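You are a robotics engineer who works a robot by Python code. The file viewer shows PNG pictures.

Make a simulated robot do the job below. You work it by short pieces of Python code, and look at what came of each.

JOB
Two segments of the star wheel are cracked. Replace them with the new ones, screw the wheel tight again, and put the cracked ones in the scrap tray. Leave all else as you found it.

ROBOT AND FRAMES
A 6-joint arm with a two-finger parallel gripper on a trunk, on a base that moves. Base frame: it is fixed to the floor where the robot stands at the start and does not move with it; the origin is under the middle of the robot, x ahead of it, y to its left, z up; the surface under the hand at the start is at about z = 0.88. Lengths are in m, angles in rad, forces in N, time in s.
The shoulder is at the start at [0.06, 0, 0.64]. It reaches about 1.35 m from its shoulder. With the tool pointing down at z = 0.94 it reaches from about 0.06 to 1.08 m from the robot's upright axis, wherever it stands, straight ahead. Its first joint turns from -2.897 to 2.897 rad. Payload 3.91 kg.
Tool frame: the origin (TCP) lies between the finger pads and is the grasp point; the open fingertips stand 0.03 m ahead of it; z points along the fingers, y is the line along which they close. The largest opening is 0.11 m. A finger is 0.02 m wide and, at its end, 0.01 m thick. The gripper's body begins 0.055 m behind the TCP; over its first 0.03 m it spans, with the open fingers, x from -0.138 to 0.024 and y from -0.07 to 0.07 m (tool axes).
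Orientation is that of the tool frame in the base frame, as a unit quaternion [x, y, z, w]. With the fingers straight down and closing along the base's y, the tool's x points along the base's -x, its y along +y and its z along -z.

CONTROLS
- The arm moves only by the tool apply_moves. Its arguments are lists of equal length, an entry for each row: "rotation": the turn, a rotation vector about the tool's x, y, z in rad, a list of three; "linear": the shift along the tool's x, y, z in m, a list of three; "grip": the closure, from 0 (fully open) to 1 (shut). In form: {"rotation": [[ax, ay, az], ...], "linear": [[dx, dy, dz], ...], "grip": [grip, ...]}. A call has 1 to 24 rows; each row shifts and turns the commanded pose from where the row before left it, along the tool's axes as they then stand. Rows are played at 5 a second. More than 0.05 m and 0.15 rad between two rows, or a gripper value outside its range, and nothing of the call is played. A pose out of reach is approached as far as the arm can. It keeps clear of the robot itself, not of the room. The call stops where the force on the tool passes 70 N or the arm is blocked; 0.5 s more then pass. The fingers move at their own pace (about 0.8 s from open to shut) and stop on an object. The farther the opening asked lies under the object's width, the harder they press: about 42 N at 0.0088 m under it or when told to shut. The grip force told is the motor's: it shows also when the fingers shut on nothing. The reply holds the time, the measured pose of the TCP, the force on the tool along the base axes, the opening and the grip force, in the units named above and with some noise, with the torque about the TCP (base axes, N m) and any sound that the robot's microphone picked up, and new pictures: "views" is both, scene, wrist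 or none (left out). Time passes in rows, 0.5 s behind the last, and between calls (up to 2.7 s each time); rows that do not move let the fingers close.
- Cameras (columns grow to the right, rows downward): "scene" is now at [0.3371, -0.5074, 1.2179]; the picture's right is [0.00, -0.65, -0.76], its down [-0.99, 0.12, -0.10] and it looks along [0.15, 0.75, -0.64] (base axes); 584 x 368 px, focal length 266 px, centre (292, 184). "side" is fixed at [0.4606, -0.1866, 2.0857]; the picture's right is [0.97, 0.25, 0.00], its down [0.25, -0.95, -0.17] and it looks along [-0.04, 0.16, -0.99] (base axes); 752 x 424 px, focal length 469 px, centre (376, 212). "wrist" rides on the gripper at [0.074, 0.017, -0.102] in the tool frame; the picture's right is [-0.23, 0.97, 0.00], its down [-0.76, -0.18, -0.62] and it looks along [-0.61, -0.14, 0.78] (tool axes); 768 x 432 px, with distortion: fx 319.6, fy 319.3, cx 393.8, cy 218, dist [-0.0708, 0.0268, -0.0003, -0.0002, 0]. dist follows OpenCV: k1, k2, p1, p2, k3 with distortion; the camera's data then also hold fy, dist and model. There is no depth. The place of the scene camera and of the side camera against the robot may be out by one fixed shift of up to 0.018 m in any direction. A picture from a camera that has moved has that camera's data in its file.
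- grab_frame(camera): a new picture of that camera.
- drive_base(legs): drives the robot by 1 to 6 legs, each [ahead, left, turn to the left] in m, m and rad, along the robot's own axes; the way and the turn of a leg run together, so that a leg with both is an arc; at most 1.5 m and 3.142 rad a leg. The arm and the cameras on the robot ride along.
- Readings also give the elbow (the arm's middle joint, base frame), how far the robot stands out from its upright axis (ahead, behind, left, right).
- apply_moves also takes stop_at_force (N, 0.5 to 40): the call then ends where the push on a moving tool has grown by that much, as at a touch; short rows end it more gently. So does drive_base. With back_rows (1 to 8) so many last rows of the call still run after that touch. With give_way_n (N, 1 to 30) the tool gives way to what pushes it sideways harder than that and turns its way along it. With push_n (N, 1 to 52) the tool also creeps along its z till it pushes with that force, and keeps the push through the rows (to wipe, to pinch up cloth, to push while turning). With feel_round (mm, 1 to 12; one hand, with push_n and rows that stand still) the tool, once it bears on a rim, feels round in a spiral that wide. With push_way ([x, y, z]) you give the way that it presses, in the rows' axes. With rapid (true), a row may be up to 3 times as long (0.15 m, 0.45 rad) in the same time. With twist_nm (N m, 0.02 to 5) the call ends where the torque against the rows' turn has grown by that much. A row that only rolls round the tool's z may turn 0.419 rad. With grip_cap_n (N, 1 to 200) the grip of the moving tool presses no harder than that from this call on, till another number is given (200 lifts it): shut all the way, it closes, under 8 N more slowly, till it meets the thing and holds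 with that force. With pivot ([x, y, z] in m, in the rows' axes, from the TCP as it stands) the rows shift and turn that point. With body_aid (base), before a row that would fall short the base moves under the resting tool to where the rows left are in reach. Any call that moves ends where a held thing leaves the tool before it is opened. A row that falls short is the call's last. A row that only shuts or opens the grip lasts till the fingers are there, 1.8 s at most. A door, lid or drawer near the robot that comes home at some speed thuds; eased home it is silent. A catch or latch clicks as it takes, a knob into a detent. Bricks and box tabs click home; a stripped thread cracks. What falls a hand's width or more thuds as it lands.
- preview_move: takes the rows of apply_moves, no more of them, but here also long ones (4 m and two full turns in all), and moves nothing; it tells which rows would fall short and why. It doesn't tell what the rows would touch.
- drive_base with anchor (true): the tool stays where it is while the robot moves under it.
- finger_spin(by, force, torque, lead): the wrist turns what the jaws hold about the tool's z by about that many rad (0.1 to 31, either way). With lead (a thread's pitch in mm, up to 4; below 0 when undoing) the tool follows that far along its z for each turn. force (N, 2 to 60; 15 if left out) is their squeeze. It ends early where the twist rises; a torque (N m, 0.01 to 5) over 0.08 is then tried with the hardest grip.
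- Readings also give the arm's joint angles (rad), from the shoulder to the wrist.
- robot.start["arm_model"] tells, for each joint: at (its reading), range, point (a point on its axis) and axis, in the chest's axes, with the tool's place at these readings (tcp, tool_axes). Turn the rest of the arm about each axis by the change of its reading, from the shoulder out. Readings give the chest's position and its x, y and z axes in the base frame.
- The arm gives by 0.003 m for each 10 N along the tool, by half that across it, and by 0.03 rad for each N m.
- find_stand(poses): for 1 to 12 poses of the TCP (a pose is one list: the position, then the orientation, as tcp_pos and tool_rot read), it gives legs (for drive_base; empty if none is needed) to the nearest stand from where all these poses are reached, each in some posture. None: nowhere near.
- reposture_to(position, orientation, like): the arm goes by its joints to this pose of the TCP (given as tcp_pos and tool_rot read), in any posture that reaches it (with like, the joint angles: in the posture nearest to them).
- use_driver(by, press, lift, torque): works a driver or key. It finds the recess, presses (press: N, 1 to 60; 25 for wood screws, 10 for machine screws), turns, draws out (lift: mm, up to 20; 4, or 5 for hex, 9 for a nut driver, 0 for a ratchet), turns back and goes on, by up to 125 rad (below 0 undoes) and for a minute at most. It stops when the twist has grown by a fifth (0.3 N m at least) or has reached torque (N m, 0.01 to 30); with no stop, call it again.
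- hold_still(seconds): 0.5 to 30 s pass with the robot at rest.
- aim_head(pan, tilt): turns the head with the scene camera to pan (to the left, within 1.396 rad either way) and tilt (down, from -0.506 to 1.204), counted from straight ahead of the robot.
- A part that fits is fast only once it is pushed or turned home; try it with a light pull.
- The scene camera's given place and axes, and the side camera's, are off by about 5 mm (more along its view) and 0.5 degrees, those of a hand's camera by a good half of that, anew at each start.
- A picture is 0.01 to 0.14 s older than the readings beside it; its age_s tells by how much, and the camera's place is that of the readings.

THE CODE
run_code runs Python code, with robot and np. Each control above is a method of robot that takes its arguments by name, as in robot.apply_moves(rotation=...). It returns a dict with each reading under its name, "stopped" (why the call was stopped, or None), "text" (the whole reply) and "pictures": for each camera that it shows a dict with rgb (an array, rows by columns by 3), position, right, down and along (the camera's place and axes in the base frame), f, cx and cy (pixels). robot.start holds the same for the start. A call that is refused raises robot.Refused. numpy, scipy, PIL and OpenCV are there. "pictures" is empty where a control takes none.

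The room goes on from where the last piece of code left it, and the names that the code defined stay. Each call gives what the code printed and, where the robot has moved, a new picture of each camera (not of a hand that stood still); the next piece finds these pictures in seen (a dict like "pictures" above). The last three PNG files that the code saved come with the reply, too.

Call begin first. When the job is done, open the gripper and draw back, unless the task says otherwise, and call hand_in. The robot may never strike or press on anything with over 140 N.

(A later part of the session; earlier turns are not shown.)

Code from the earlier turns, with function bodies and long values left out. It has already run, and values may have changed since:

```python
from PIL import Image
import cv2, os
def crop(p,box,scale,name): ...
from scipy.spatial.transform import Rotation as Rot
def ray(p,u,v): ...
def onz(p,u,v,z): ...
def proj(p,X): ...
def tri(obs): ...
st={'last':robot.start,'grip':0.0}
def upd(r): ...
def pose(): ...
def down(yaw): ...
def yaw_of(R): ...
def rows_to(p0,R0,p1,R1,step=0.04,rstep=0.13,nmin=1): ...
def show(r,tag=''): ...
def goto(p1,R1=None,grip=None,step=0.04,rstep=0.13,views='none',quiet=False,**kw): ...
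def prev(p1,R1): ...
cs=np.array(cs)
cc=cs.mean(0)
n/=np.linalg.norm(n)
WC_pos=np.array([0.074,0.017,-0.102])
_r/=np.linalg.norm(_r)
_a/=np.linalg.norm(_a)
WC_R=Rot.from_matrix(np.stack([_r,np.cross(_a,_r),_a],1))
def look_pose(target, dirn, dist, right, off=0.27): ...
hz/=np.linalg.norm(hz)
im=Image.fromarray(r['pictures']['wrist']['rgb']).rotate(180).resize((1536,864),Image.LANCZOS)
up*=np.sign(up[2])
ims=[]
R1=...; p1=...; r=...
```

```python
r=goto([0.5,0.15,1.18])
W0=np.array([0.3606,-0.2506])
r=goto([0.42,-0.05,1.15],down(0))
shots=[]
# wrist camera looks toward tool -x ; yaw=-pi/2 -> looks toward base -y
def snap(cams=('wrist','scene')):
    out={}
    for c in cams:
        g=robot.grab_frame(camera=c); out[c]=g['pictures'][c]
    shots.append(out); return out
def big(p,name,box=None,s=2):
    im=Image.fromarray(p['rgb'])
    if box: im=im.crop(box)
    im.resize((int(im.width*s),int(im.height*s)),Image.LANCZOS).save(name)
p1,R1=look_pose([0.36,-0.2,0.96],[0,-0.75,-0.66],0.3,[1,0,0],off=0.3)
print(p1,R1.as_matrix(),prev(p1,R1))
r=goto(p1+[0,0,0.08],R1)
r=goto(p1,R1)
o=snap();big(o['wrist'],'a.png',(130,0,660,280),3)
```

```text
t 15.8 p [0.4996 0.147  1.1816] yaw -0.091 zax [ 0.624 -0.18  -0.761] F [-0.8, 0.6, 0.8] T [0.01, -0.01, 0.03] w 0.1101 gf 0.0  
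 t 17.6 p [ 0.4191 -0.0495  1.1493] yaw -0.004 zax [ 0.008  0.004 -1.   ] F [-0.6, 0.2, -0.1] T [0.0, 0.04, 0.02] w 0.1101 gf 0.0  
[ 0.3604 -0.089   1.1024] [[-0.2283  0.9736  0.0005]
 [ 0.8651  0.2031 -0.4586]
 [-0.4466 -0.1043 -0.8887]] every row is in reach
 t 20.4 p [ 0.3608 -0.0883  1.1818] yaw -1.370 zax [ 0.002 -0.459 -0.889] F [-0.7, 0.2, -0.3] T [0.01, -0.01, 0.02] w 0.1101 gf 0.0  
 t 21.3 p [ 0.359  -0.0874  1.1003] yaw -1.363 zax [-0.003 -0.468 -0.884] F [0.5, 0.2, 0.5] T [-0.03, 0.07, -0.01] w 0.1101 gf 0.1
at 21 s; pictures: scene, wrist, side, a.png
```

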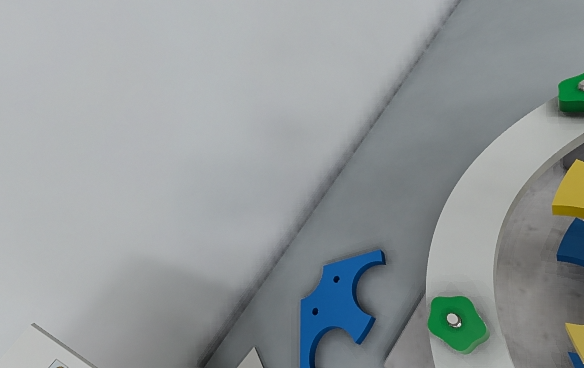

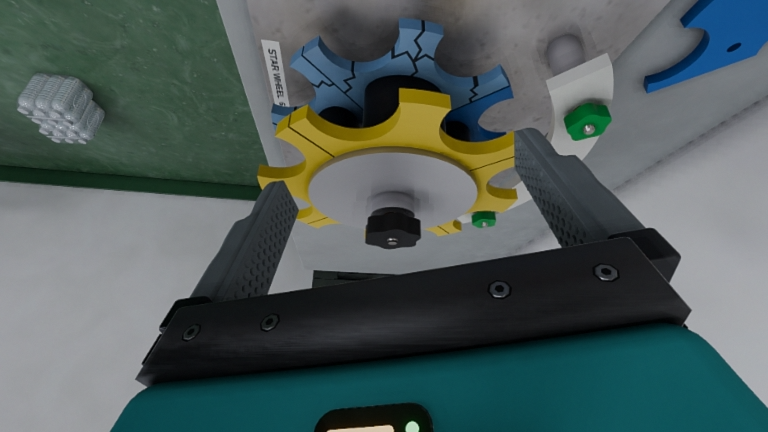

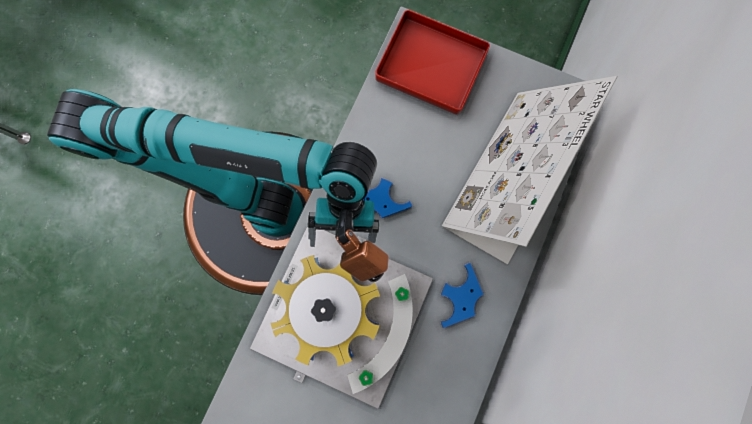

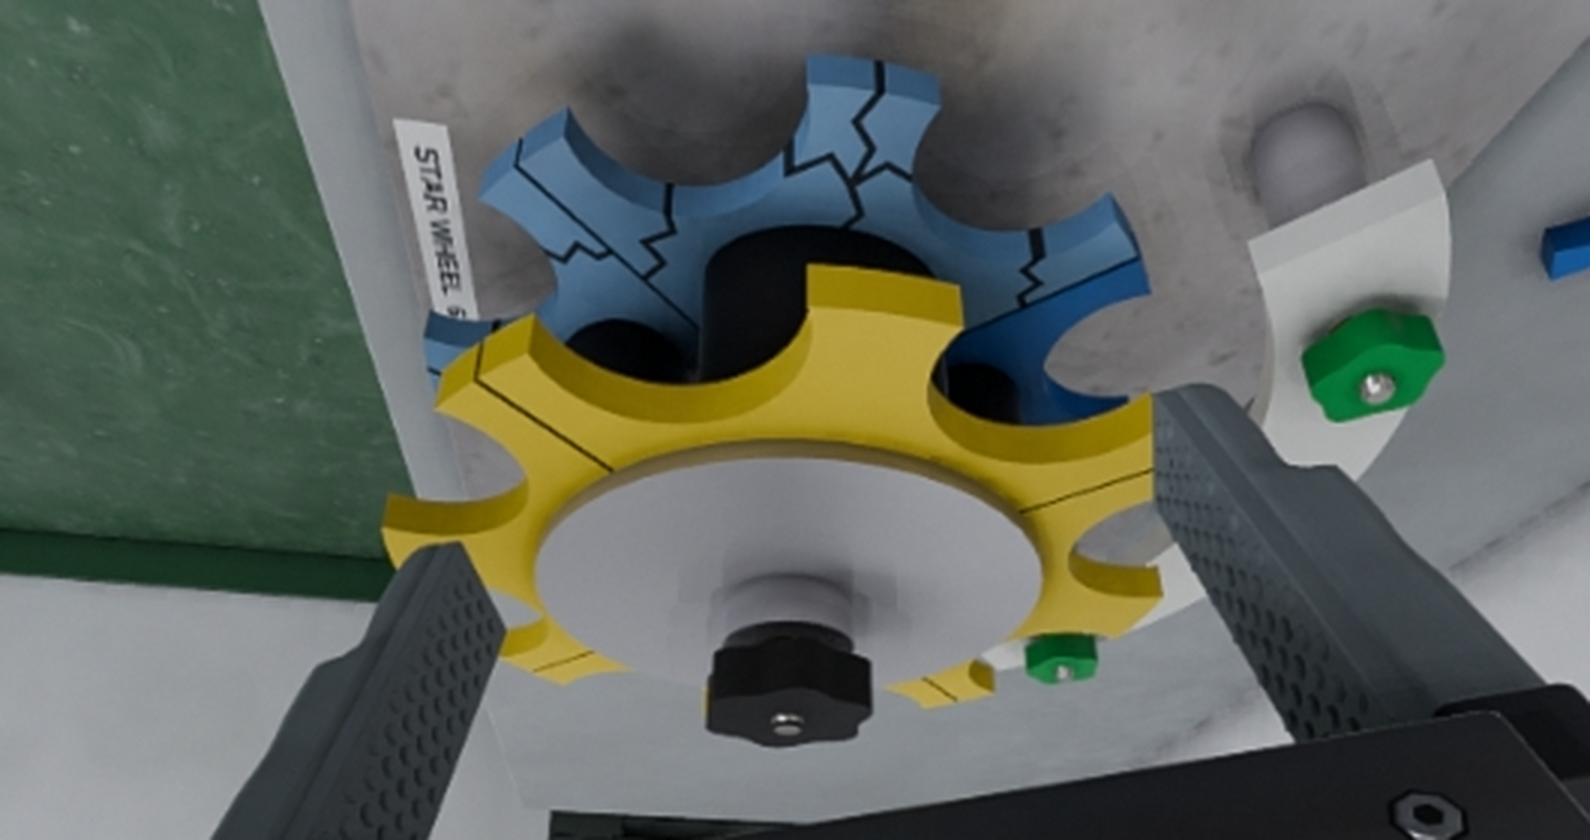

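```python
import time
Ps=[];Qs=[];Cs=[];Js=[]
t0=time.time()
for i in range(8):
    g=robot.grab_frame(camera='wrist')
    if i==0: print(g.keys()); print(g['text'])
    c=g['pictures']['wrist'];Cs.append(np.r_[c['position'],c['along'],c['right']])
print(time.time()-t0)
print(np.array(Cs))
for i in range(6):
    g=robot.hold_still(seconds=0.5); print(g['time'],g['tcp_pos'],g['tool_rot'],g['joint angles'],g['ft_force'],g['torque'],g['robot x, y, heading'],g['chest position'])
print(g['text'])
```

```text
dict_keys(['stopped', 'text', 'taken', 'pictures'])
taken
14.826778888702393
[[ 0.3585  0.0269  1.1567  0.0014 -0.916  -0.4012  1.      0.0036 -0.005 ]
 [ 0.3585  0.0269  1.1567  0.0014 -0.916  -0.4012  1.      0.0036 -0.005 ]
 [ 0.3585  0.0269  1.1567  0.0014 -0.916  -0.4012  1.      0.0036 -0.005 ]
 [ 0.3585  0.0269  1.1567  0.0014 -0.916  -0.4012  1.      0.0036 -0.005 ]
 [ 0.3585  0.0269  1.1567  0.0014 -0.916  -0.4012  1.      0.0036 -0.005 ]
 [ 0.3585  0.0269  1.1567  0.0014 -0.916  -0.4012  1.      0.0036 -0.005 ]
 [ 0.3585  0.0269  1.1567  0.0014 -0.916  -0.4012  1.      0.0036 -0.005 ]
 [ 0.3585  0.0269  1.1567  0.0014 -0.916  -0.4012  1.      0.0036 -0.005 ]]
21.8 [0.359, -0.0873, 1.1006] [0.601, 0.762, -0.188, 0.147] [-0.024, -0.496, 0.0, 1.967, -0.485, 1.672, 1.309] [-0.3, 0.1, 0.3] [-0.03, -0.01, -0.01] [-0.0003, -0.0009, 0.002] [0.0611, 0.0001, 0.6387]
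22.3 [0.359, -0.0873, 1.1006] [0.601, 0.762, -0.188, 0.147] [-0.024, -0.496, 0.0, 1.967, -0.485, 1.672, 1.309] [-0.7, 0.5, 0.0] [-0.03, 0.0, 0.01] [-0.0003, -0.0009, 0.002] [0.0611, 0.0001, 0.6387]
22.8 [0.359, -0.0873, 1.1006] [0.601, 0.762, -0.188, 0.147] [-0.024, -0.496, 0.0, 1.967, -0.485, 1.672, 1.309] [0.2, 0.6, 0.3] [0.01, 0.0, 0.0] [-0.0003, -0.0009, 0.002] [0.0611, 0.0001, 0.6387]
23.3 [0.359, -0.0873, 1.1006] [0.601, 0.762, -0.188, 0.147] [-0.024, -0.496, 0.0, 1.967, -0.485, 1.672, 1.309] [0.0, -0.4, 0.3] [0.02, 0.02, -0.01] [-0.0003, -0.0009, 0.002] [0.0611, 0.0001, 0.6387]
23.8 [0.359, -0.0873, 1.1006] [0.601, 0.762, -0.188, 0.147] [-0.024, -0.496, 0.0, 1.967, -0.485, 1.672, 1.309] [-0.1, -0.4, 0.4] [-0.02, 0.0, 0.0] [-0.0003, -0.0009, 0.002] [0.0611, 0.0001, 0.6387]
24.3 [0.359, -0.0873, 1.1006] [0.601, 0.762, -0.188, 0.147] [-0.024, -0.496, 0.0, 1.967, -0.485, 1.672, 1.309] [0.6, -0.4, -0.4] [-0.02, -0.02, 0.02] [-0.0003, -0.0009, 0.002] [0.0611, 0.0001, 0.6387]
time: 24.3
tcp_pos: [0.359, -0.0873, 1.1006]
tool_rot: [0.601, 0.762, -0.188, 0.147]
ft_force: [0.6, -0.4, -0.4]
mean force: [-0.28, -0.15, -0.14]
torque: [-0.02, -0.02, 0.02]
grip_width: 0.1101
grip_force: 0.0
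joint angles: [-0.024, -0.496, 0.0, 1.967, -0.485, 1.672, 1.309]
elbow: [-0.1804, -0.0081, 1.1803]
robot x, y, heading: [-0.0003, -0.0009, 0.002]
stands out: [0.471, 0.305, 0.305, 0.305]
chest position: [0.0611, 0.0001, 0.6387]
chest axes: [[1.0, 0.0, -0.0006], [0.0, 1.0, 0.0001], [0.0006, -0.0001, 1.0]]
head pan, tilt: [0.864, -0.154]
at 24 s; pictures: scene, wrist, side
```

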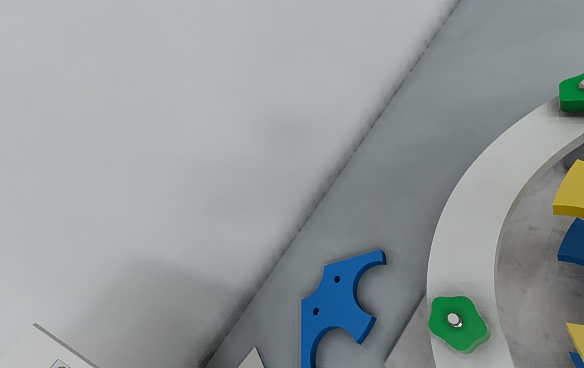

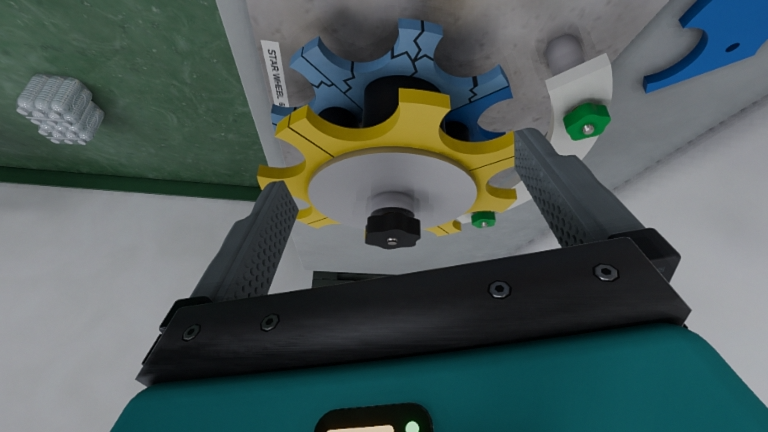

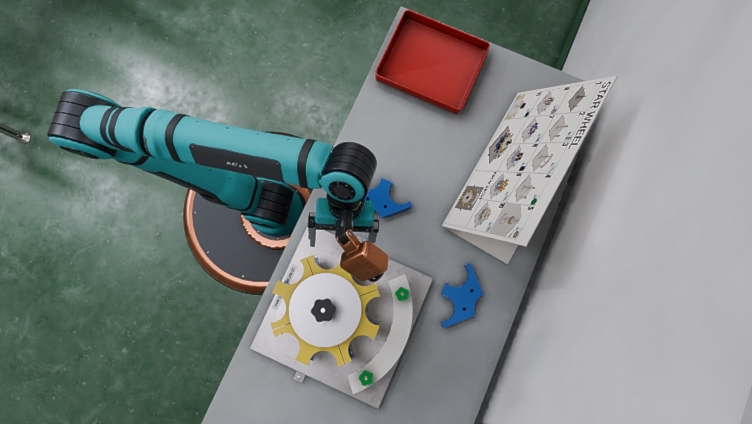

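```python
upd(g)
r=goto([0.36,-0.05,1.2])
r=goto([0.36,-0.15,1.2],down(-1.4))
def rel(d=(0,0,0),w=(0,0,0),extra=0,**kw):
    p,R=pose()
    r=upd(robot.apply_moves(rotation=[R.inv().apply(w).tolist()]+[[0,0,0]]*extra,linear=[R.inv().apply(d).tolist()]+[[0,0,0]]*extra,grip=[st['grip']]*(1+extra),views=kw.pop('views','none'),**kw))
    return r
t0=time.time()
for d in [(0,0,0),(0,0,0),(0.001,0,0),(0.001,0,0),(0.001,0,0),(-0.001,0,0),(-0.001,0,0),(-0.001,0,0),(0,0.001,0),(0,0.001,0),(0,-0.001,0),(0,-0.001,0),(0,0,-0.03),(0,0,0),(0,0,0.03),(0,0,0)]:
    r=rel(d);print(d,r['time'],r['tcp_pos'],r['tool_rot'])
print(time.time()-t0)
g=upd(robot.hold_still(seconds=1));show(g)
o=snap();p,R=pose()
for k in('scene','wrist'):
    c=o[k];print(k,R.inv().apply(c['position']-p),R.inv().apply(c['right']),R.inv().apply(c['down']),R.inv().apply(c['along']))
```

```text
 t 25.7 p [ 0.3601 -0.052   1.2018] yaw -1.362 zax [-0.002 -0.464 -0.886] F [-0.2, -0.3, -0.5] T [0.0, -0.01, -0.02] w 0.1101 gf 0.0  
 t 27.1 p [ 0.3611 -0.1503  1.1987] yaw -1.404 zax [ 0.004  0.002 -1.   ] F [-0.4, 0.1, -0.7] T [-0.04, 0.01, -0.03] w 0.1101 gf 0.0  
(0, 0, 0) 27.3 [0.3612, -0.1492, 1.2002] [0.646, 0.764, 0.001, 0.001]
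(0, 0, 0) 27.6 [0.3611, -0.1491, 1.2002] [0.646, 0.764, 0.001, 0.001]
(0.001, 0, 0) 27.9 [0.3611, -0.1491, 1.2002] [0.646, 0.764, 0.001, 0.001]
(0.001, 0, 0) 28.4 [0.363, -0.1503, 1.1995] [0.646, 0.764, 0.001, 0.001]
(0.001, 0, 0) 28.8 [0.3642, -0.1514, 1.1981] [0.646, 0.764, 0.001, 0.001]
(-0.001, 0, 0) 29.3 [0.362, -0.1497, 1.1986] [0.646, 0.764, 0.001, 0.001]
(-0.001, 0, 0) 29.7 [0.3615, -0.15, 1.1987] [0.646, 0.764, 0.001, 0.001]
(-0.001, 0, 0) 30.1 [0.3605, -0.1486, 1.2005] [0.646, 0.764, 0.001, 0.001]
(0, 0.001, 0) 30.6 [0.3596, -0.1502, 1.1993] [0.646, 0.764, 0.001, 0.001]
(0, 0.001, 0) 31.4 [0.3596, -0.1475, 1.2002] [0.646, 0.764, 0.001, 0.001]
(0, -0.001, 0) 31.7 [0.3596, -0.147, 1.2003] [0.646, 0.764, 0.001, 0.001]
(0, -0.001, 0) 32.2 [0.3603, -0.1484, 1.1996] [0.646, 0.764, 0.001, 0.001]
(0, 0, -0.03) 33.0 [0.3599, -0.1483, 1.1706] [0.646, 0.764, 0.001, 0.001]
(0, 0, 0) 33.2 [0.3599, -0.1483, 1.1707] [0.646, 0.764, 0.001, 0.001]
(0, 0, 0.03) 34.0 [0.3592, -0.1483, 1.2003] [0.646, 0.764, 0.001, 0.002]
(0, 0, 0) 34.2 [0.3591, -0.1483, 1.2003] [0.646, 0.764, 0.001, 0.0]
5.378350496292114
 t 35.2 p [ 0.359  -0.1483  1.2002] yaw -1.404 zax [ 0.001  0.002 -1.   ] F [0.0, 0.6, 0.3] T [0.02, 0.01, -0.01] w 0.1101 gf 0.1  
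scene [-0.1268  0.0816 -0.06  ] [-0.0018 -0.6486  0.7611] [0.9881 0.1163 0.1015] [-0.1543  0.7522  0.6407]
wrist [ 0.0736  0.0179 -0.0997] [-0.2264  0.974  -0.0018] [-0.7601 -0.1779 -0.6249] [-0.609  -0.1401  0.7808]
at 35 s; pictures: scene, wrist, side
```

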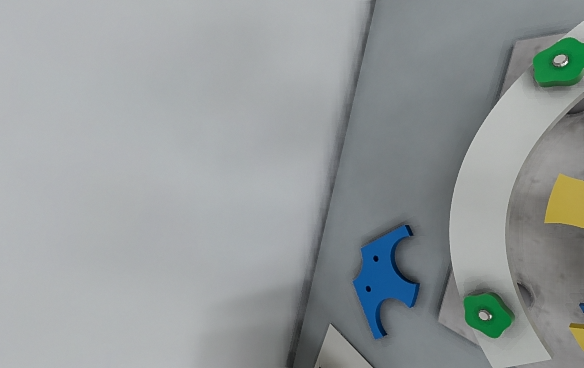

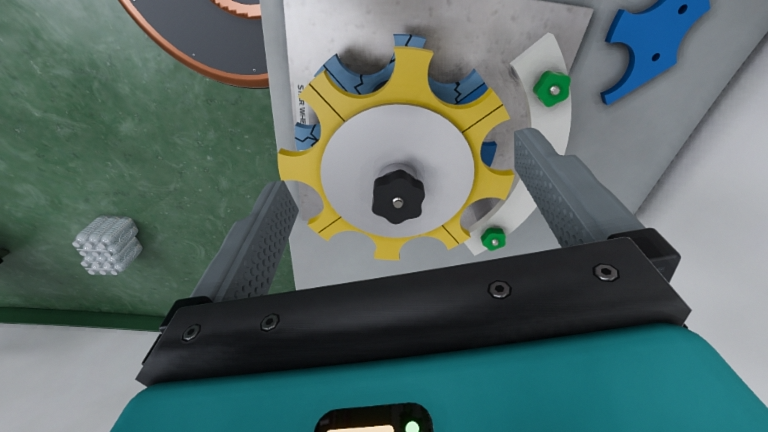

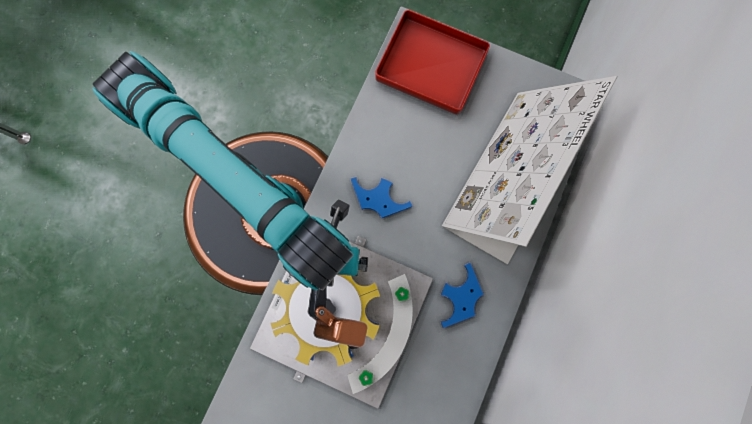

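```python
def bright_blob(p,u,v,r=7):
    g=p['rgb'].astype(float).mean(2)[int(v)-r:int(v)+r+1,int(u)-r:int(u)+r+1]
    w=np.clip(g-70,0,60);yy,xx=np.mgrid[-r:r+1,-r:r+1]
    return int(u)+(w*xx).sum()/w.sum(),int(v)+(w*yy).sum()/w.sum()
for d in [(0,0,0),(0.001,0,0),(0.001,0,0),(0.001,0,0),(-0.001,0,0),(-0.001,0,0),(-0.001,0,0),(0,0.001,0),(0,0.001,0),(0,-0.001,0),(0,-0.001,0),(0,0,-0.003),(0,0,0.003),(0,0,0)]:
    r=rel(d,extra=3,views='wrist');c=r['pictures']['wrist'];print(d,r['time'],r['tcp_pos'],c['position'],c['along'],np.round(bright_blob(c,398,202),2),r['joint angles'])
```

```text
(0, 0, 0) 36.1 [0.359, -0.1483, 1.2002] [ 0.3643 -0.0729  1.3   ] [-0.0359 -0.6226 -0.7818] [396.82 201.8 ] [0.463, -0.384, 0.0, 1.67, 0.002, 1.852, 0.941]
(0.001, 0, 0) 37.0 [0.3613, -0.149, 1.2006] [ 0.3653 -0.0726  1.3   ] [-0.0364 -0.6223 -0.782 ] [395.61 201.89] [0.461, -0.382, 0.0, 1.669, 0.002, 1.852, 0.942]
(0.001, 0, 0) 37.9 [0.3624, -0.1484, 1.1989] [ 0.3658 -0.0726  1.3013] [-0.0365 -0.622  -0.7822] [394.35 201.63] [0.459, -0.38, 0.0, 1.667, 0.002, 1.852, 0.944]
(0.001, 0, 0) 38.8 [0.3627, -0.1487, 1.2] [ 0.3677 -0.0729  1.3014] [-0.0359 -0.6224 -0.7819] [393.57 201.45] [0.459, -0.379, 0.0, 1.667, 0.002, 1.852, 0.946]
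(-0.001, 0, 0) 39.7 [0.3625, -0.1497, 1.2002] [ 0.367  -0.0731  1.3004] [-0.036  -0.6216 -0.7825] [393.97 201.06] [0.461, -0.379, 0.0, 1.667, 0.002, 1.852, 0.942]
(-0.001, 0, 0) 40.6 [0.3617, -0.1495, 1.2001] [ 0.366  -0.0728  1.3011] [-0.037  -0.6224 -0.7817] [394.99 200.86] [0.463, -0.38, 0.0, 1.667, 0.002, 1.852, 0.941]
(-0.001, 0, 0) 41.5 [0.3603, -0.1483, 1.2001] [ 0.3654 -0.0726  1.3005] [-0.0385 -0.6226 -0.7816] [395.97 201.13] [0.463, -0.382, 0.0, 1.669, 0.002, 1.854, 0.941]
(0, 0.001, 0) 42.4 [0.3609, -0.1476, 1.2] [ 0.3647 -0.0719  1.3008] [-0.0371 -0.6221 -0.7821] [396.   201.58] [0.459, -0.384, 0.0, 1.669, 0.002, 1.854, 0.944]
(0, 0.001, 0) 43.3 [0.3599, -0.1481, 1.1998] [ 0.3636 -0.0717  1.3019] [-0.037  -0.6225 -0.7818] [396.01 202.15] [0.457, -0.384, 0.0, 1.669, 0.002, 1.854, 0.946]
(0, -0.001, 0) 44.2 [0.3601, -0.1491, 1.1999] [ 0.3641 -0.0731  1.3018] [-0.0371 -0.6223 -0.7819] [396.71 201.24] [0.463, -0.384, 0.0, 1.669, 0.002, 1.854, 0.941]
(0, -0.001, 0) 45.1 [0.3603, -0.1494, 1.2] [ 0.3644 -0.0733  1.3019] [-0.0371 -0.6223 -0.7819] [396.38 200.74] [0.463, -0.382, 0.0, 1.667, 0.002, 1.854, 0.941]
(0, 0, -0.003) 46.0 [0.3606, -0.1484, 1.1969] [ 0.365  -0.0726  1.2983] [-0.0369 -0.6212 -0.7828] [396.04 202.07] [0.463, -0.384, 0.0, 1.674, 0.002, 1.848, 0.941]
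(0, 0, 0.003) 46.9 [0.3618, -0.1496, 1.2001] [ 0.3647 -0.0743  1.3002] [-0.037  -0.6206 -0.7833] [395.79 200.94] [0.463, -0.382, 0.0, 1.669, 0.002, 1.852, 0.941]
(0, 0, 0) 47.8 [0.3618, -0.1496, 1.2001] [ 0.3647 -0.0743  1.3002] [-0.037  -0.6206 -0.7833] [395.79 200.91] [0.463, -0.382, 0.0, 1.669, 0.002, 1.852, 0.941]
at 48 s; pictures: scene, wrist, side
```

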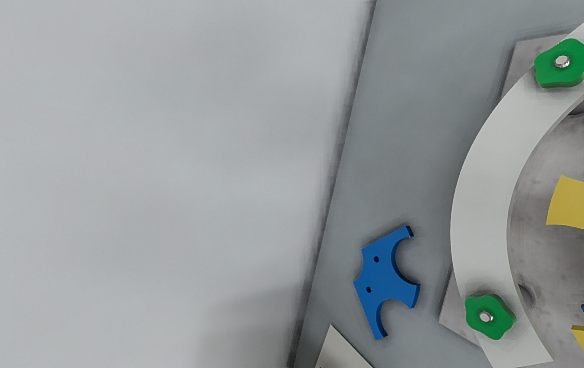

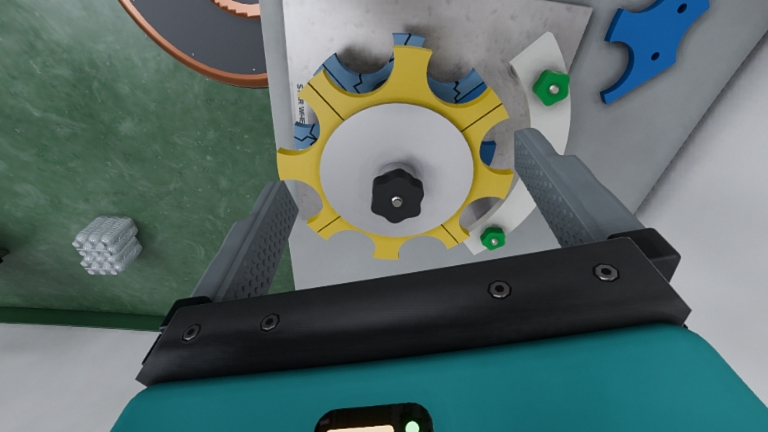

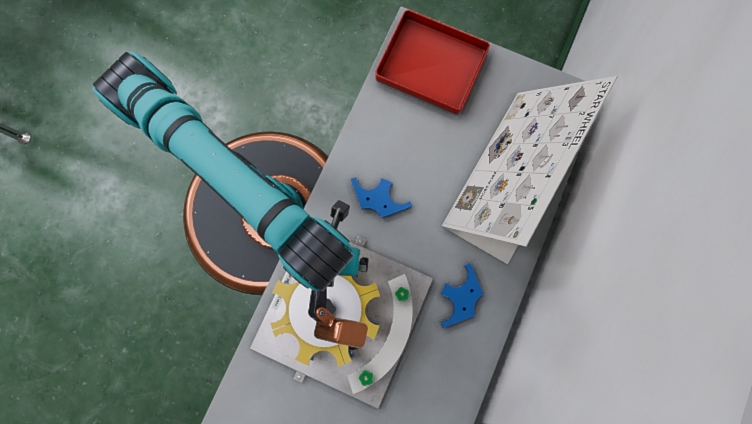

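```python
st['cp']=np.array([0.3605,-0.1488,1.2001]); st['cR']=Rot.from_quat([0.646,0.764,0.001,0.001]); st['res']=[]
def cmd(): return st['cp'].copy(),st['cR']
def resid(r):
    p=np.array(r['tcp_pos']);R=Rot.from_quat(r['tool_rot'])
    return p-st['cp'],(R*st['cR'].inv()).as_rotvec()
def show(r,tag=''):
    R=Rot.from_quat(r['tool_rot']);dp,dr=resid(r)
    print(tag,'t',r['time'],'p',np.array(r['tcp_pos']),'yaw %.3f'%yaw_of(R),'dp',(dp*1000).round(1),'dr',(dr*1000).round(0),'F',r.get('mean force',r['ft_force']),'T',r['torque'],'w',r['grip_width'],'gf',r['grip_force'],('STOP '+str(r['stopped'])) if r['stopped'] else '')
    known={'stopped','text','time','tcp_pos','tool_rot','ft_force','torque','grip_width','grip_force','joint angles','elbow','robot x, y, heading','stands out','chest position','chest axes','head pan, tilt','pictures','mean force',"joints allow a turn about the tool's z of"}
    for k in r:
        if k not in known: print('    ',k,':',r[k])
def setcmd(r=None):
    r=r or st['last']; st['cp']=np.array(r['tcp_pos'],float); st['cR']=Rot.from_quat(r['tool_rot'])
def goto(p1=None,R1=None,grip=None,step=0.04,rstep=0.13,views='none',quiet=False,extra=2,**kw):
    p0,R0=cmd()
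    if R1 is None: R1=R0
    if p1 is None: p1=p0
    p1=np.array(p1,float)
    if grip is not None: st['grip']=grip
    L,W=rows_to(p0,R0,p1,R1,step,rstep)
    L+=[[0,0,0]]*extra;W+=[[0,0,0]]*extra
    for i in range(0,len(L),24):
        lastc=i+24>=len(L)
        r=upd(robot.apply_moves(rotation=W[i:i+24],linear=L[i:i+24],grip=[st['grip']]*len(L[i:i+24]),views=views if lastc else 'none',**kw))
        if r['stopped']: break
    if r['stopped']: setcmd(r)
    else: st['cp']=p1;st['cR']=R1; st['res'].append(np.r_[resid(r)])
    if not quiet or r['stopped']: show(r)
    return r
def prev(p1,R1,p0=None,R0=None):
    if p0 is None: p0,R0=cmd()
    L,W=rows_to(p0,R0,p1,R1,0.2,0.3)
    return robot.preview_move(rotation=W,linear=L,grip=[st['grip']]*len(L))['text']
r=goto([0.40,-0.1,1.3],down(0))
Rh=Rot.from_matrix(np.array([[0,0,1],[1,0,0],[0,1,0]],float))  # x=+Y, y=+Z, z=+X
print(Rh.as_matrix(),prev([0.55,-0.1,1.55],Rh))
```

```text
t 50.5 p [ 0.3975 -0.1029  1.2934] yaw -0.058 dp [-2.5 -2.9 -6.6] dr [ -4. -10. -58.] F [0.0, 0.9, -0.2] T [0.0, 0.01, 0.01] w 0.1101 gf 0.1 
     out of reach, approached as far as the arm can : row 11 (row 11: joint 5 at its end (1 is at the shoulder); short by 0.007 m and 0.07 rad)
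[[0. 0. 1.]
 [1. 0. 0.]
 [0. 1. 0.]] every row is in reach
at 51 s; pictures: scene, wrist, side
```

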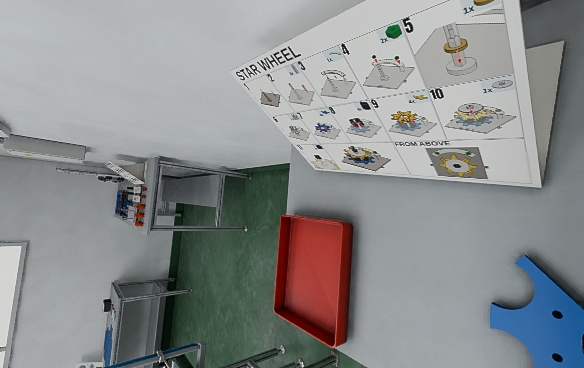

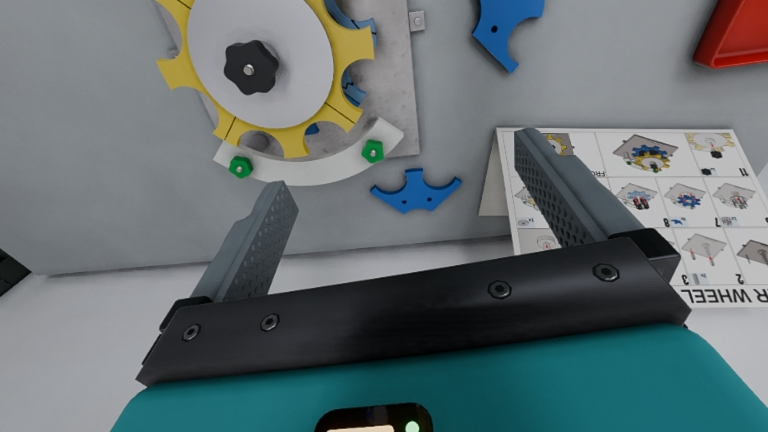

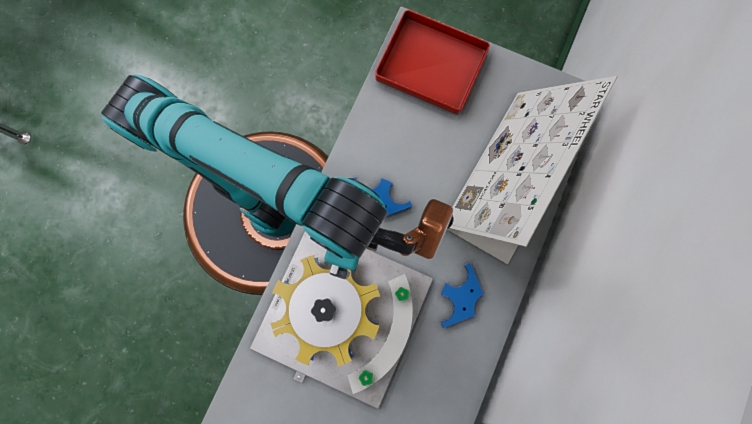

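```python
def short(r): return any('out of reach' in k for k in r)
def goto(p1=None,R1=None,grip=None,step=0.04,rstep=0.13,views='none',quiet=False,extra=2,**kw):
    p0,R0=cmd()
    if R1 is None: R1=R0
    if p1 is None: p1=p0
    p1=np.array(p1,float)
    if grip is not None: st['grip']=grip
    L,W=rows_to(p0,R0,p1,R1,step,rstep)
    L+=[[0,0,0]]*extra;W+=[[0,0,0]]*extra
    for i in range(0,len(L),24):
        lastc=i+24>=len(L)
        r=upd(robot.apply_moves(rotation=W[i:i+24],linear=L[i:i+24],grip=[st['grip']]*len(L[i:i+24]),views=views if lastc else 'none',**kw))
        if r['stopped'] or short(r): break
    st['cp']=p1;st['cR']=R1
    bad=bool(r['stopped'] or short(r))
    if not quiet or bad: show(r)
    if bad: setcmd(r); st['res']=[]
    else: st['res'].append(np.r_[resid(r)])
    return r
setcmd()
print(prev([0.55,-0.1,1.55],Rh))
r=goto([0.55,-0.1,1.55],Rh)
S=robot.grab_frame(camera='side')['pictures']['side']
def draw_tool_grid(S,name,plane='xz',s=3):
    p,R=cmd(); im=cv2.resize(S['rgb'],None,fx=s,fy=s,interpolation=cv2.INTER_CUBIC)
    for a in np.arange(-0.2,0.151,0.05):
        for z in np.arange(-0.25,0.051,0.05):
            q=[a,0,z] if plane=='xz' else [0,a,z]
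            u=(proj(S,p+R.apply(q))[0]+0.5)*s
            cv2.circle(im,(int(u[0]),int(u[1])),4 if abs(a)+abs(z)<1e-6 else 2,(255,0,0),-1)
    Image.fromarray(im).save(name)
draw_tool_grid(S,'a.png',s=2)
```

```text
every row is in reach
 t 54.6 p [ 0.5525 -0.0999  1.5499] yaw -2.499 dp [ 2.5  0.1 -0.1] dr [ 8.  6. -2.] F [0.47, -0.15, 0.31] T [0.02, -0.01, 0.01] w 0.1101 gf 0.0
at 55 s; pictures: scene, wrist, side, a.png
```

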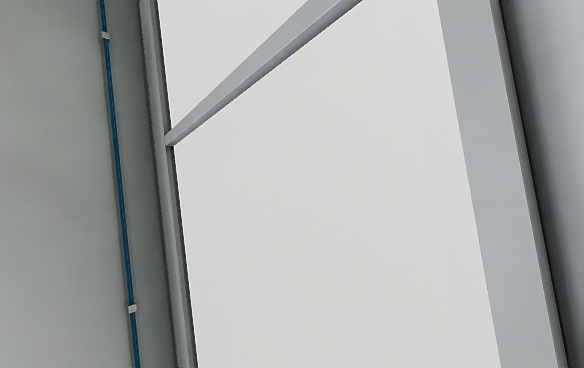

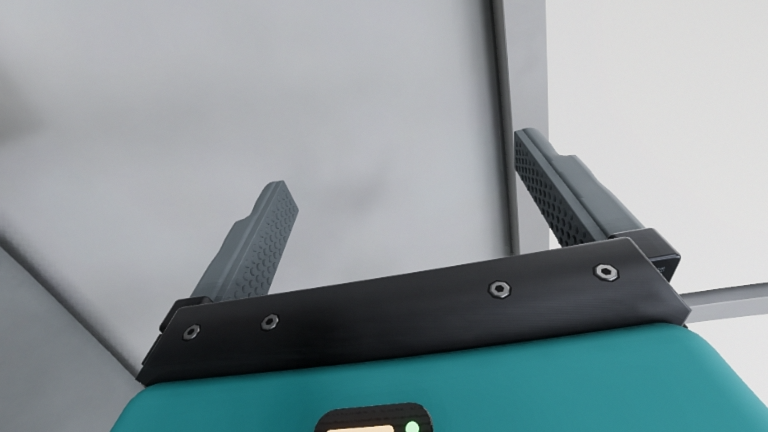

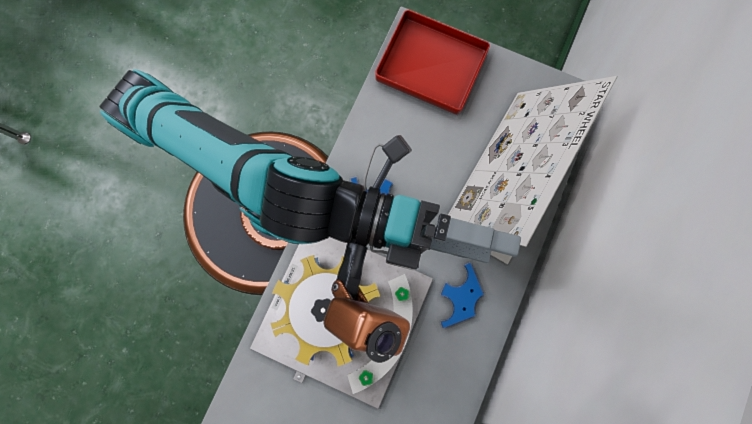

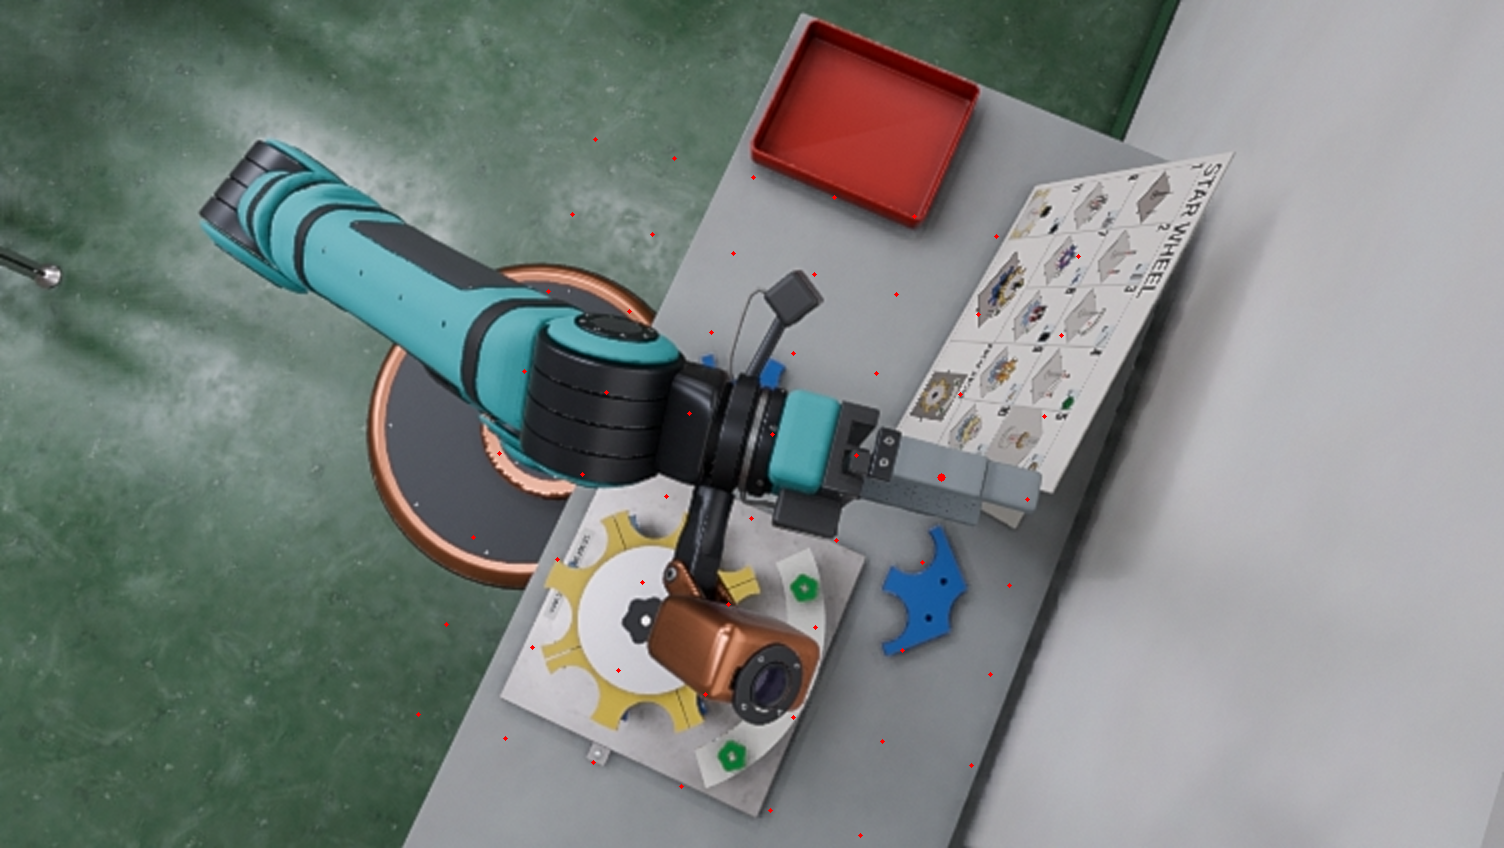

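```python
for pan,tilt in [(1.39,-0.154),(-1.39,-0.154)]:
    r=upd(robot.aim_head(pan=pan,tilt=tilt));p,R=cmd();c=r['pictures']['scene']
    print(r['head pan, tilt'],R.inv().apply(c['position']-p),R.inv().apply(c['along']),r['ft_force'],r['torque'],r['stopped'])
    S=robot.grab_frame(camera='side')['pictures']['side']
    draw_tool_grid(S,'a.png' if pan>0 else 'b.png',s=2)
```

```text
[1.391, -0.154] [-0.1283  0.1039 -0.1076] [-0.1593  0.9703  0.1822] [-0.4, 0.0, 0.6] [0.04, 0.0, -0.02] None
[-1.388, -0.154] [-0.1271 -0.1053 -0.1083] [-0.1478 -0.9733  0.1756] [0.2, -0.9, -0.1] [-0.01, 0.02, 0.0] None
at 59 s; pictures: scene, wrist, side, a.png, b.png
```

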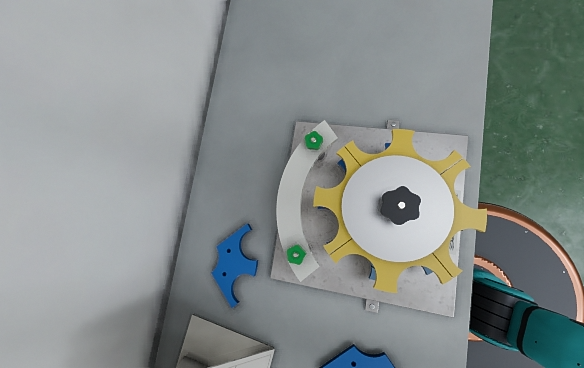

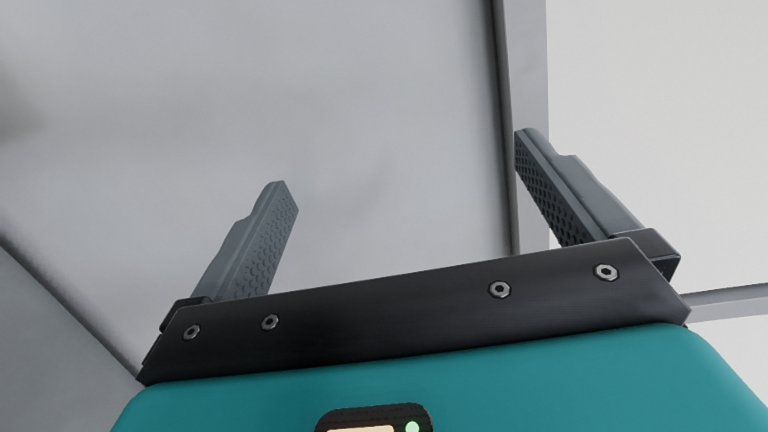

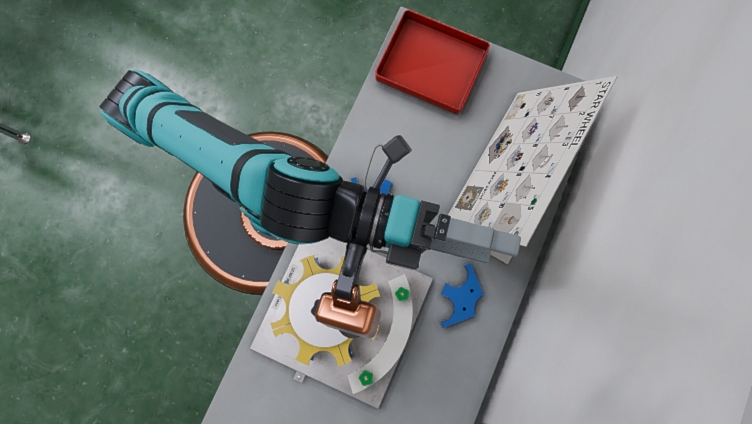

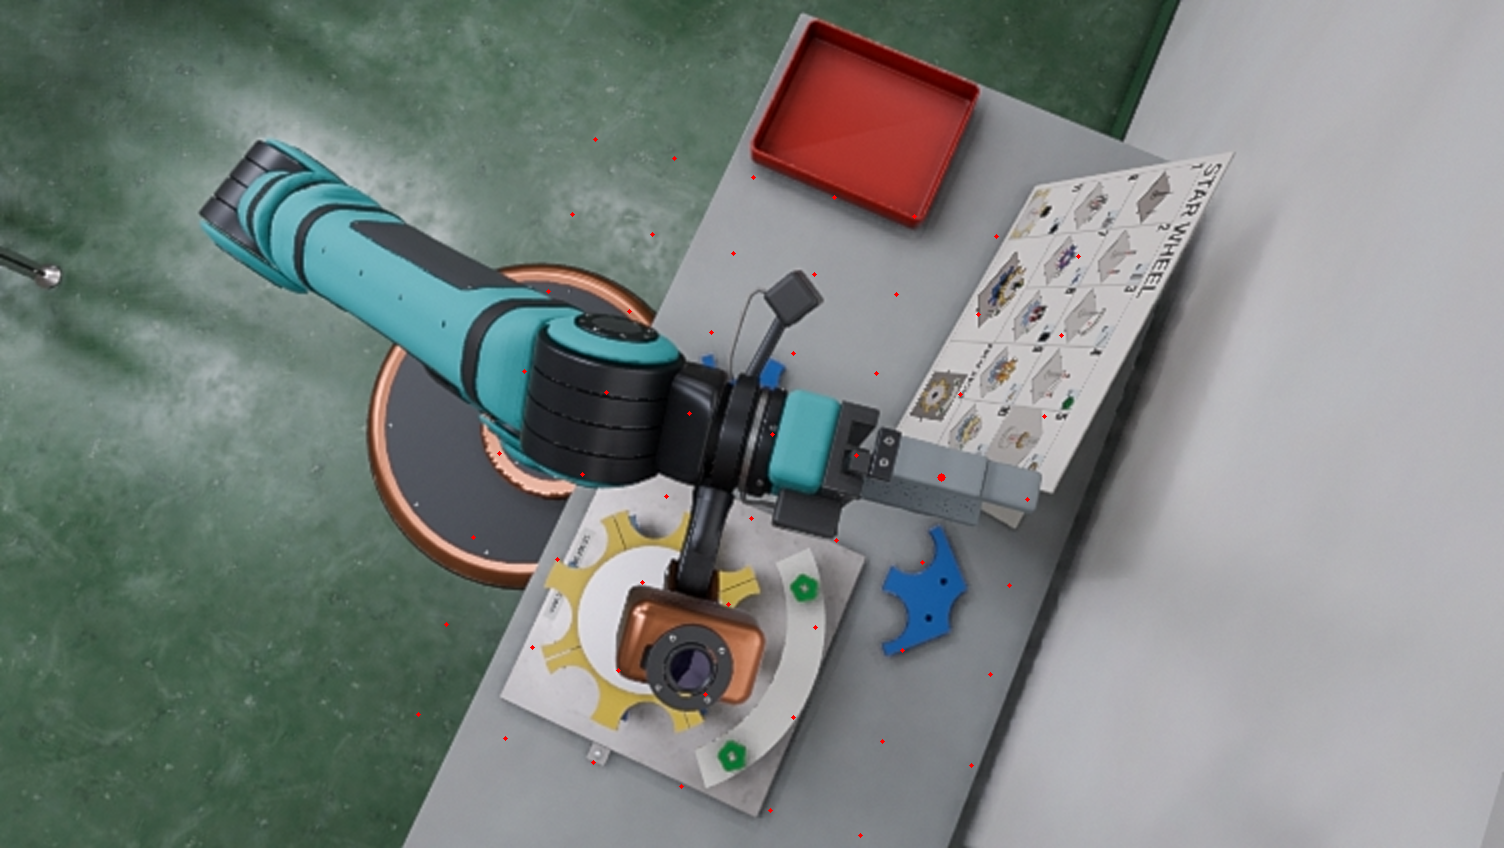

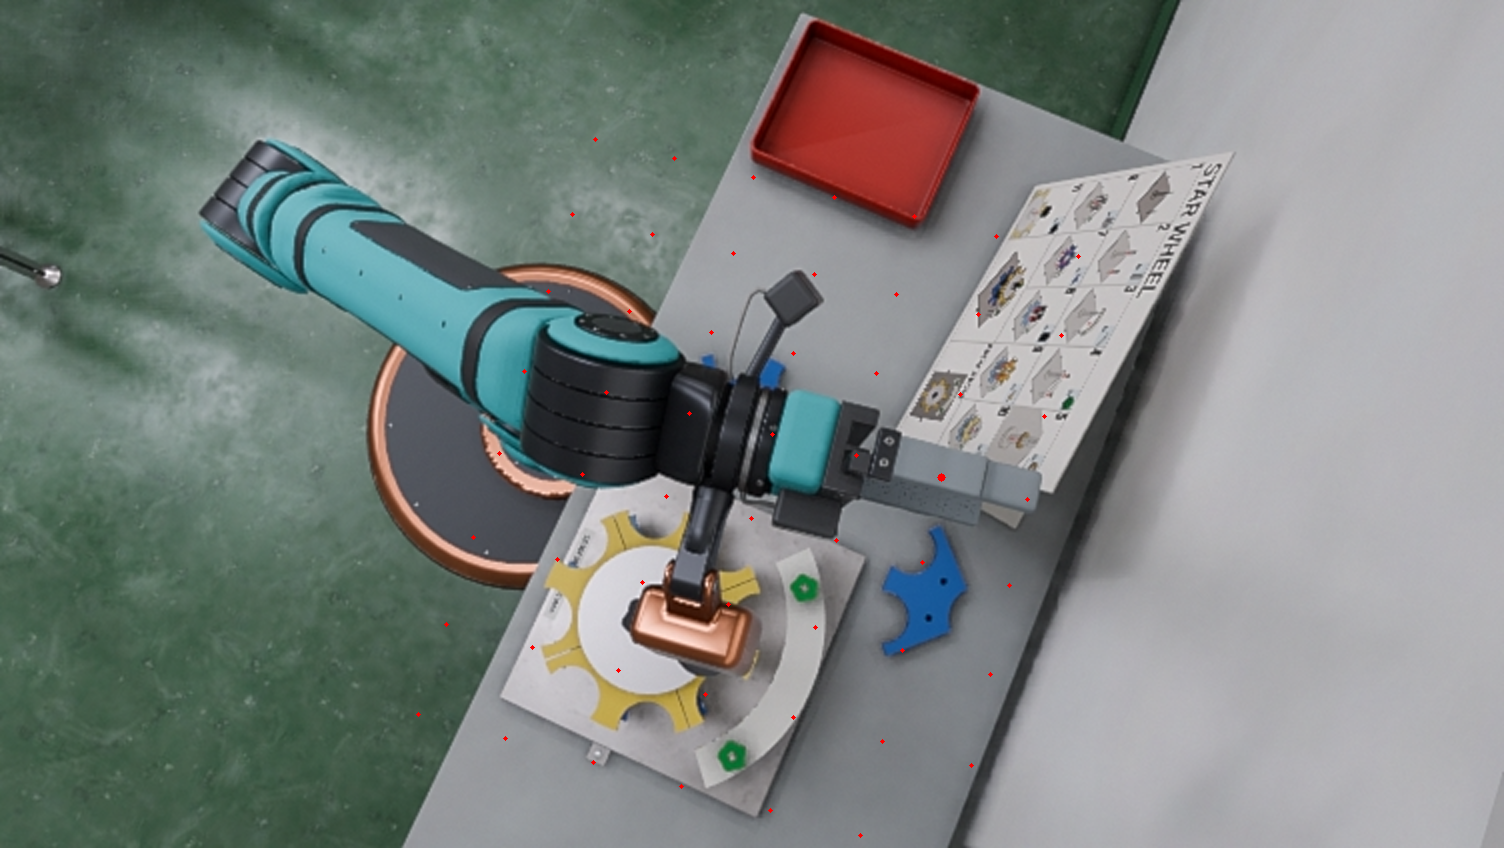

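```python
r=goto([0.48,-0.2,1.25],down(0))
views=[]
def shot(tag=''):
    r=upd(robot.apply_moves(rotation=[[0,0,0]]*2,linear=[[0,0,0]]*2,grip=[st['grip']]*2,views='wrist'))
    c=dict(r['pictures']['wrist']);c['cp'],c['cR']=cmd();c['mp']=np.array(r['tcp_pos']);c['mR']=Rot.from_quat(r['tool_rot']);c['tag']=tag;c['J']=r['joint angles'];c['w']=r['grip_width']
    views.append(c);return c
for yaw,z,off in [(0,1.17,0.03),(0.8,1.2,0.03),(1.5,1.16,0.02),(-0.8,1.15,0.02),(-1.6,1.2,0.03),(-2.3,1.15,0.01),(-2.9,1.2,0.04)]:
    R=down(yaw);p=np.r_[W0,z]+R.apply([off,0,0])
    t=prev(p,R)
    if 'every row' not in t: print(yaw,t);continue
    r=goto(p,R);shot('survey')
def sheet(vs,name,cols=2,s=1,box=None):
    ims=[Image.fromarray(v['rgb'] if isinstance(v,dict) else v) for v in vs]
    if box: ims=[i.crop(box) for i in ims]
    w,h=int(ims[0].width*s),int(ims[0].height*s);rows=(len(ims)+cols-1)//cols
    out=Image.new('RGB',(w*cols,h*rows))
    for i,im in enumerate(ims): out.paste(im.resize((w,h),Image.LANCZOS),((i%cols)*w,(i//cols)*h))
    out.save(name)
sheet(views,'a.png',3,1,(130,0,660,300))
```

```text
t 62.6 p [ 0.4813 -0.2008  1.2495] yaw -0.000 dp [ 1.3 -0.8 -0.5] dr [6. 6. 0.] F [-0.48, -0.31, -0.95] T [0.01, 0.0, 0.01] w 0.1101 gf 0.0 
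 t 64.3 p [ 0.3301 -0.2501  1.1715] yaw -0.002 dp [-0.5  0.5  1.5] dr [ 8.  6. -2.] F [-0.44, -0.76, -0.74] T [0.03, 0.0, 0.02] w 0.1101 gf 0.1 
 t 66.6 p [ 0.3395 -0.2725  1.2004] yaw 0.803 dp [-0.2 -0.4  0.4] dr [ 3. 12.  3.] F [-0.18, 0.51, 0.76] T [0.01, 0.02, 0.0] w 0.1101 gf 0.0 
 t 68.8 p [ 0.36   -0.2693  1.1601] yaw 1.500 dp [0.8 1.2 0.1] dr [3. 8. 0.] F [0.03, 0.38, 0.06] T [0.02, -0.02, 0.03] w 0.1101 gf 0.1 
 t 73.5 p [ 0.3468 -0.2345  1.1491] yaw -0.801 dp [ 0.1  1.8 -0.9] dr [ 1.  8. -1.] F [-0.11, -0.07, -0.16] T [0.01, -0.01, -0.03] w 0.1101 gf 0.1 
 t 76.1 p [ 0.362  -0.2205  1.1998] yaw -1.605 dp [ 0.5  0.1 -0.2] dr [ 3.  6. -5.] F [-0.51, 0.59, 0.64] T [0.01, 0.02, 0.02] w 0.1101 gf 0.1 
 t 78.3 p [ 0.3677 -0.2428  1.1493] yaw -2.303 dp [ 0.4  0.3 -0.7] dr [ 4.  6. -3.] F [0.17, 0.28, -0.13] T [0.01, -0.02, 0.0] w 0.1101 gf 0.0 
 t 80.4 p [ 0.3993 -0.2403  1.2   ] yaw -2.903 dp [-0.1  0.7  0. ] dr [ 1.  6. -3.] F [0.17, 0.3, 0.28] T [0.0, 0.01, 0.0] w 0.1101 gf 0.1
at 81 s; pictures: scene, wrist, side, a.png
```

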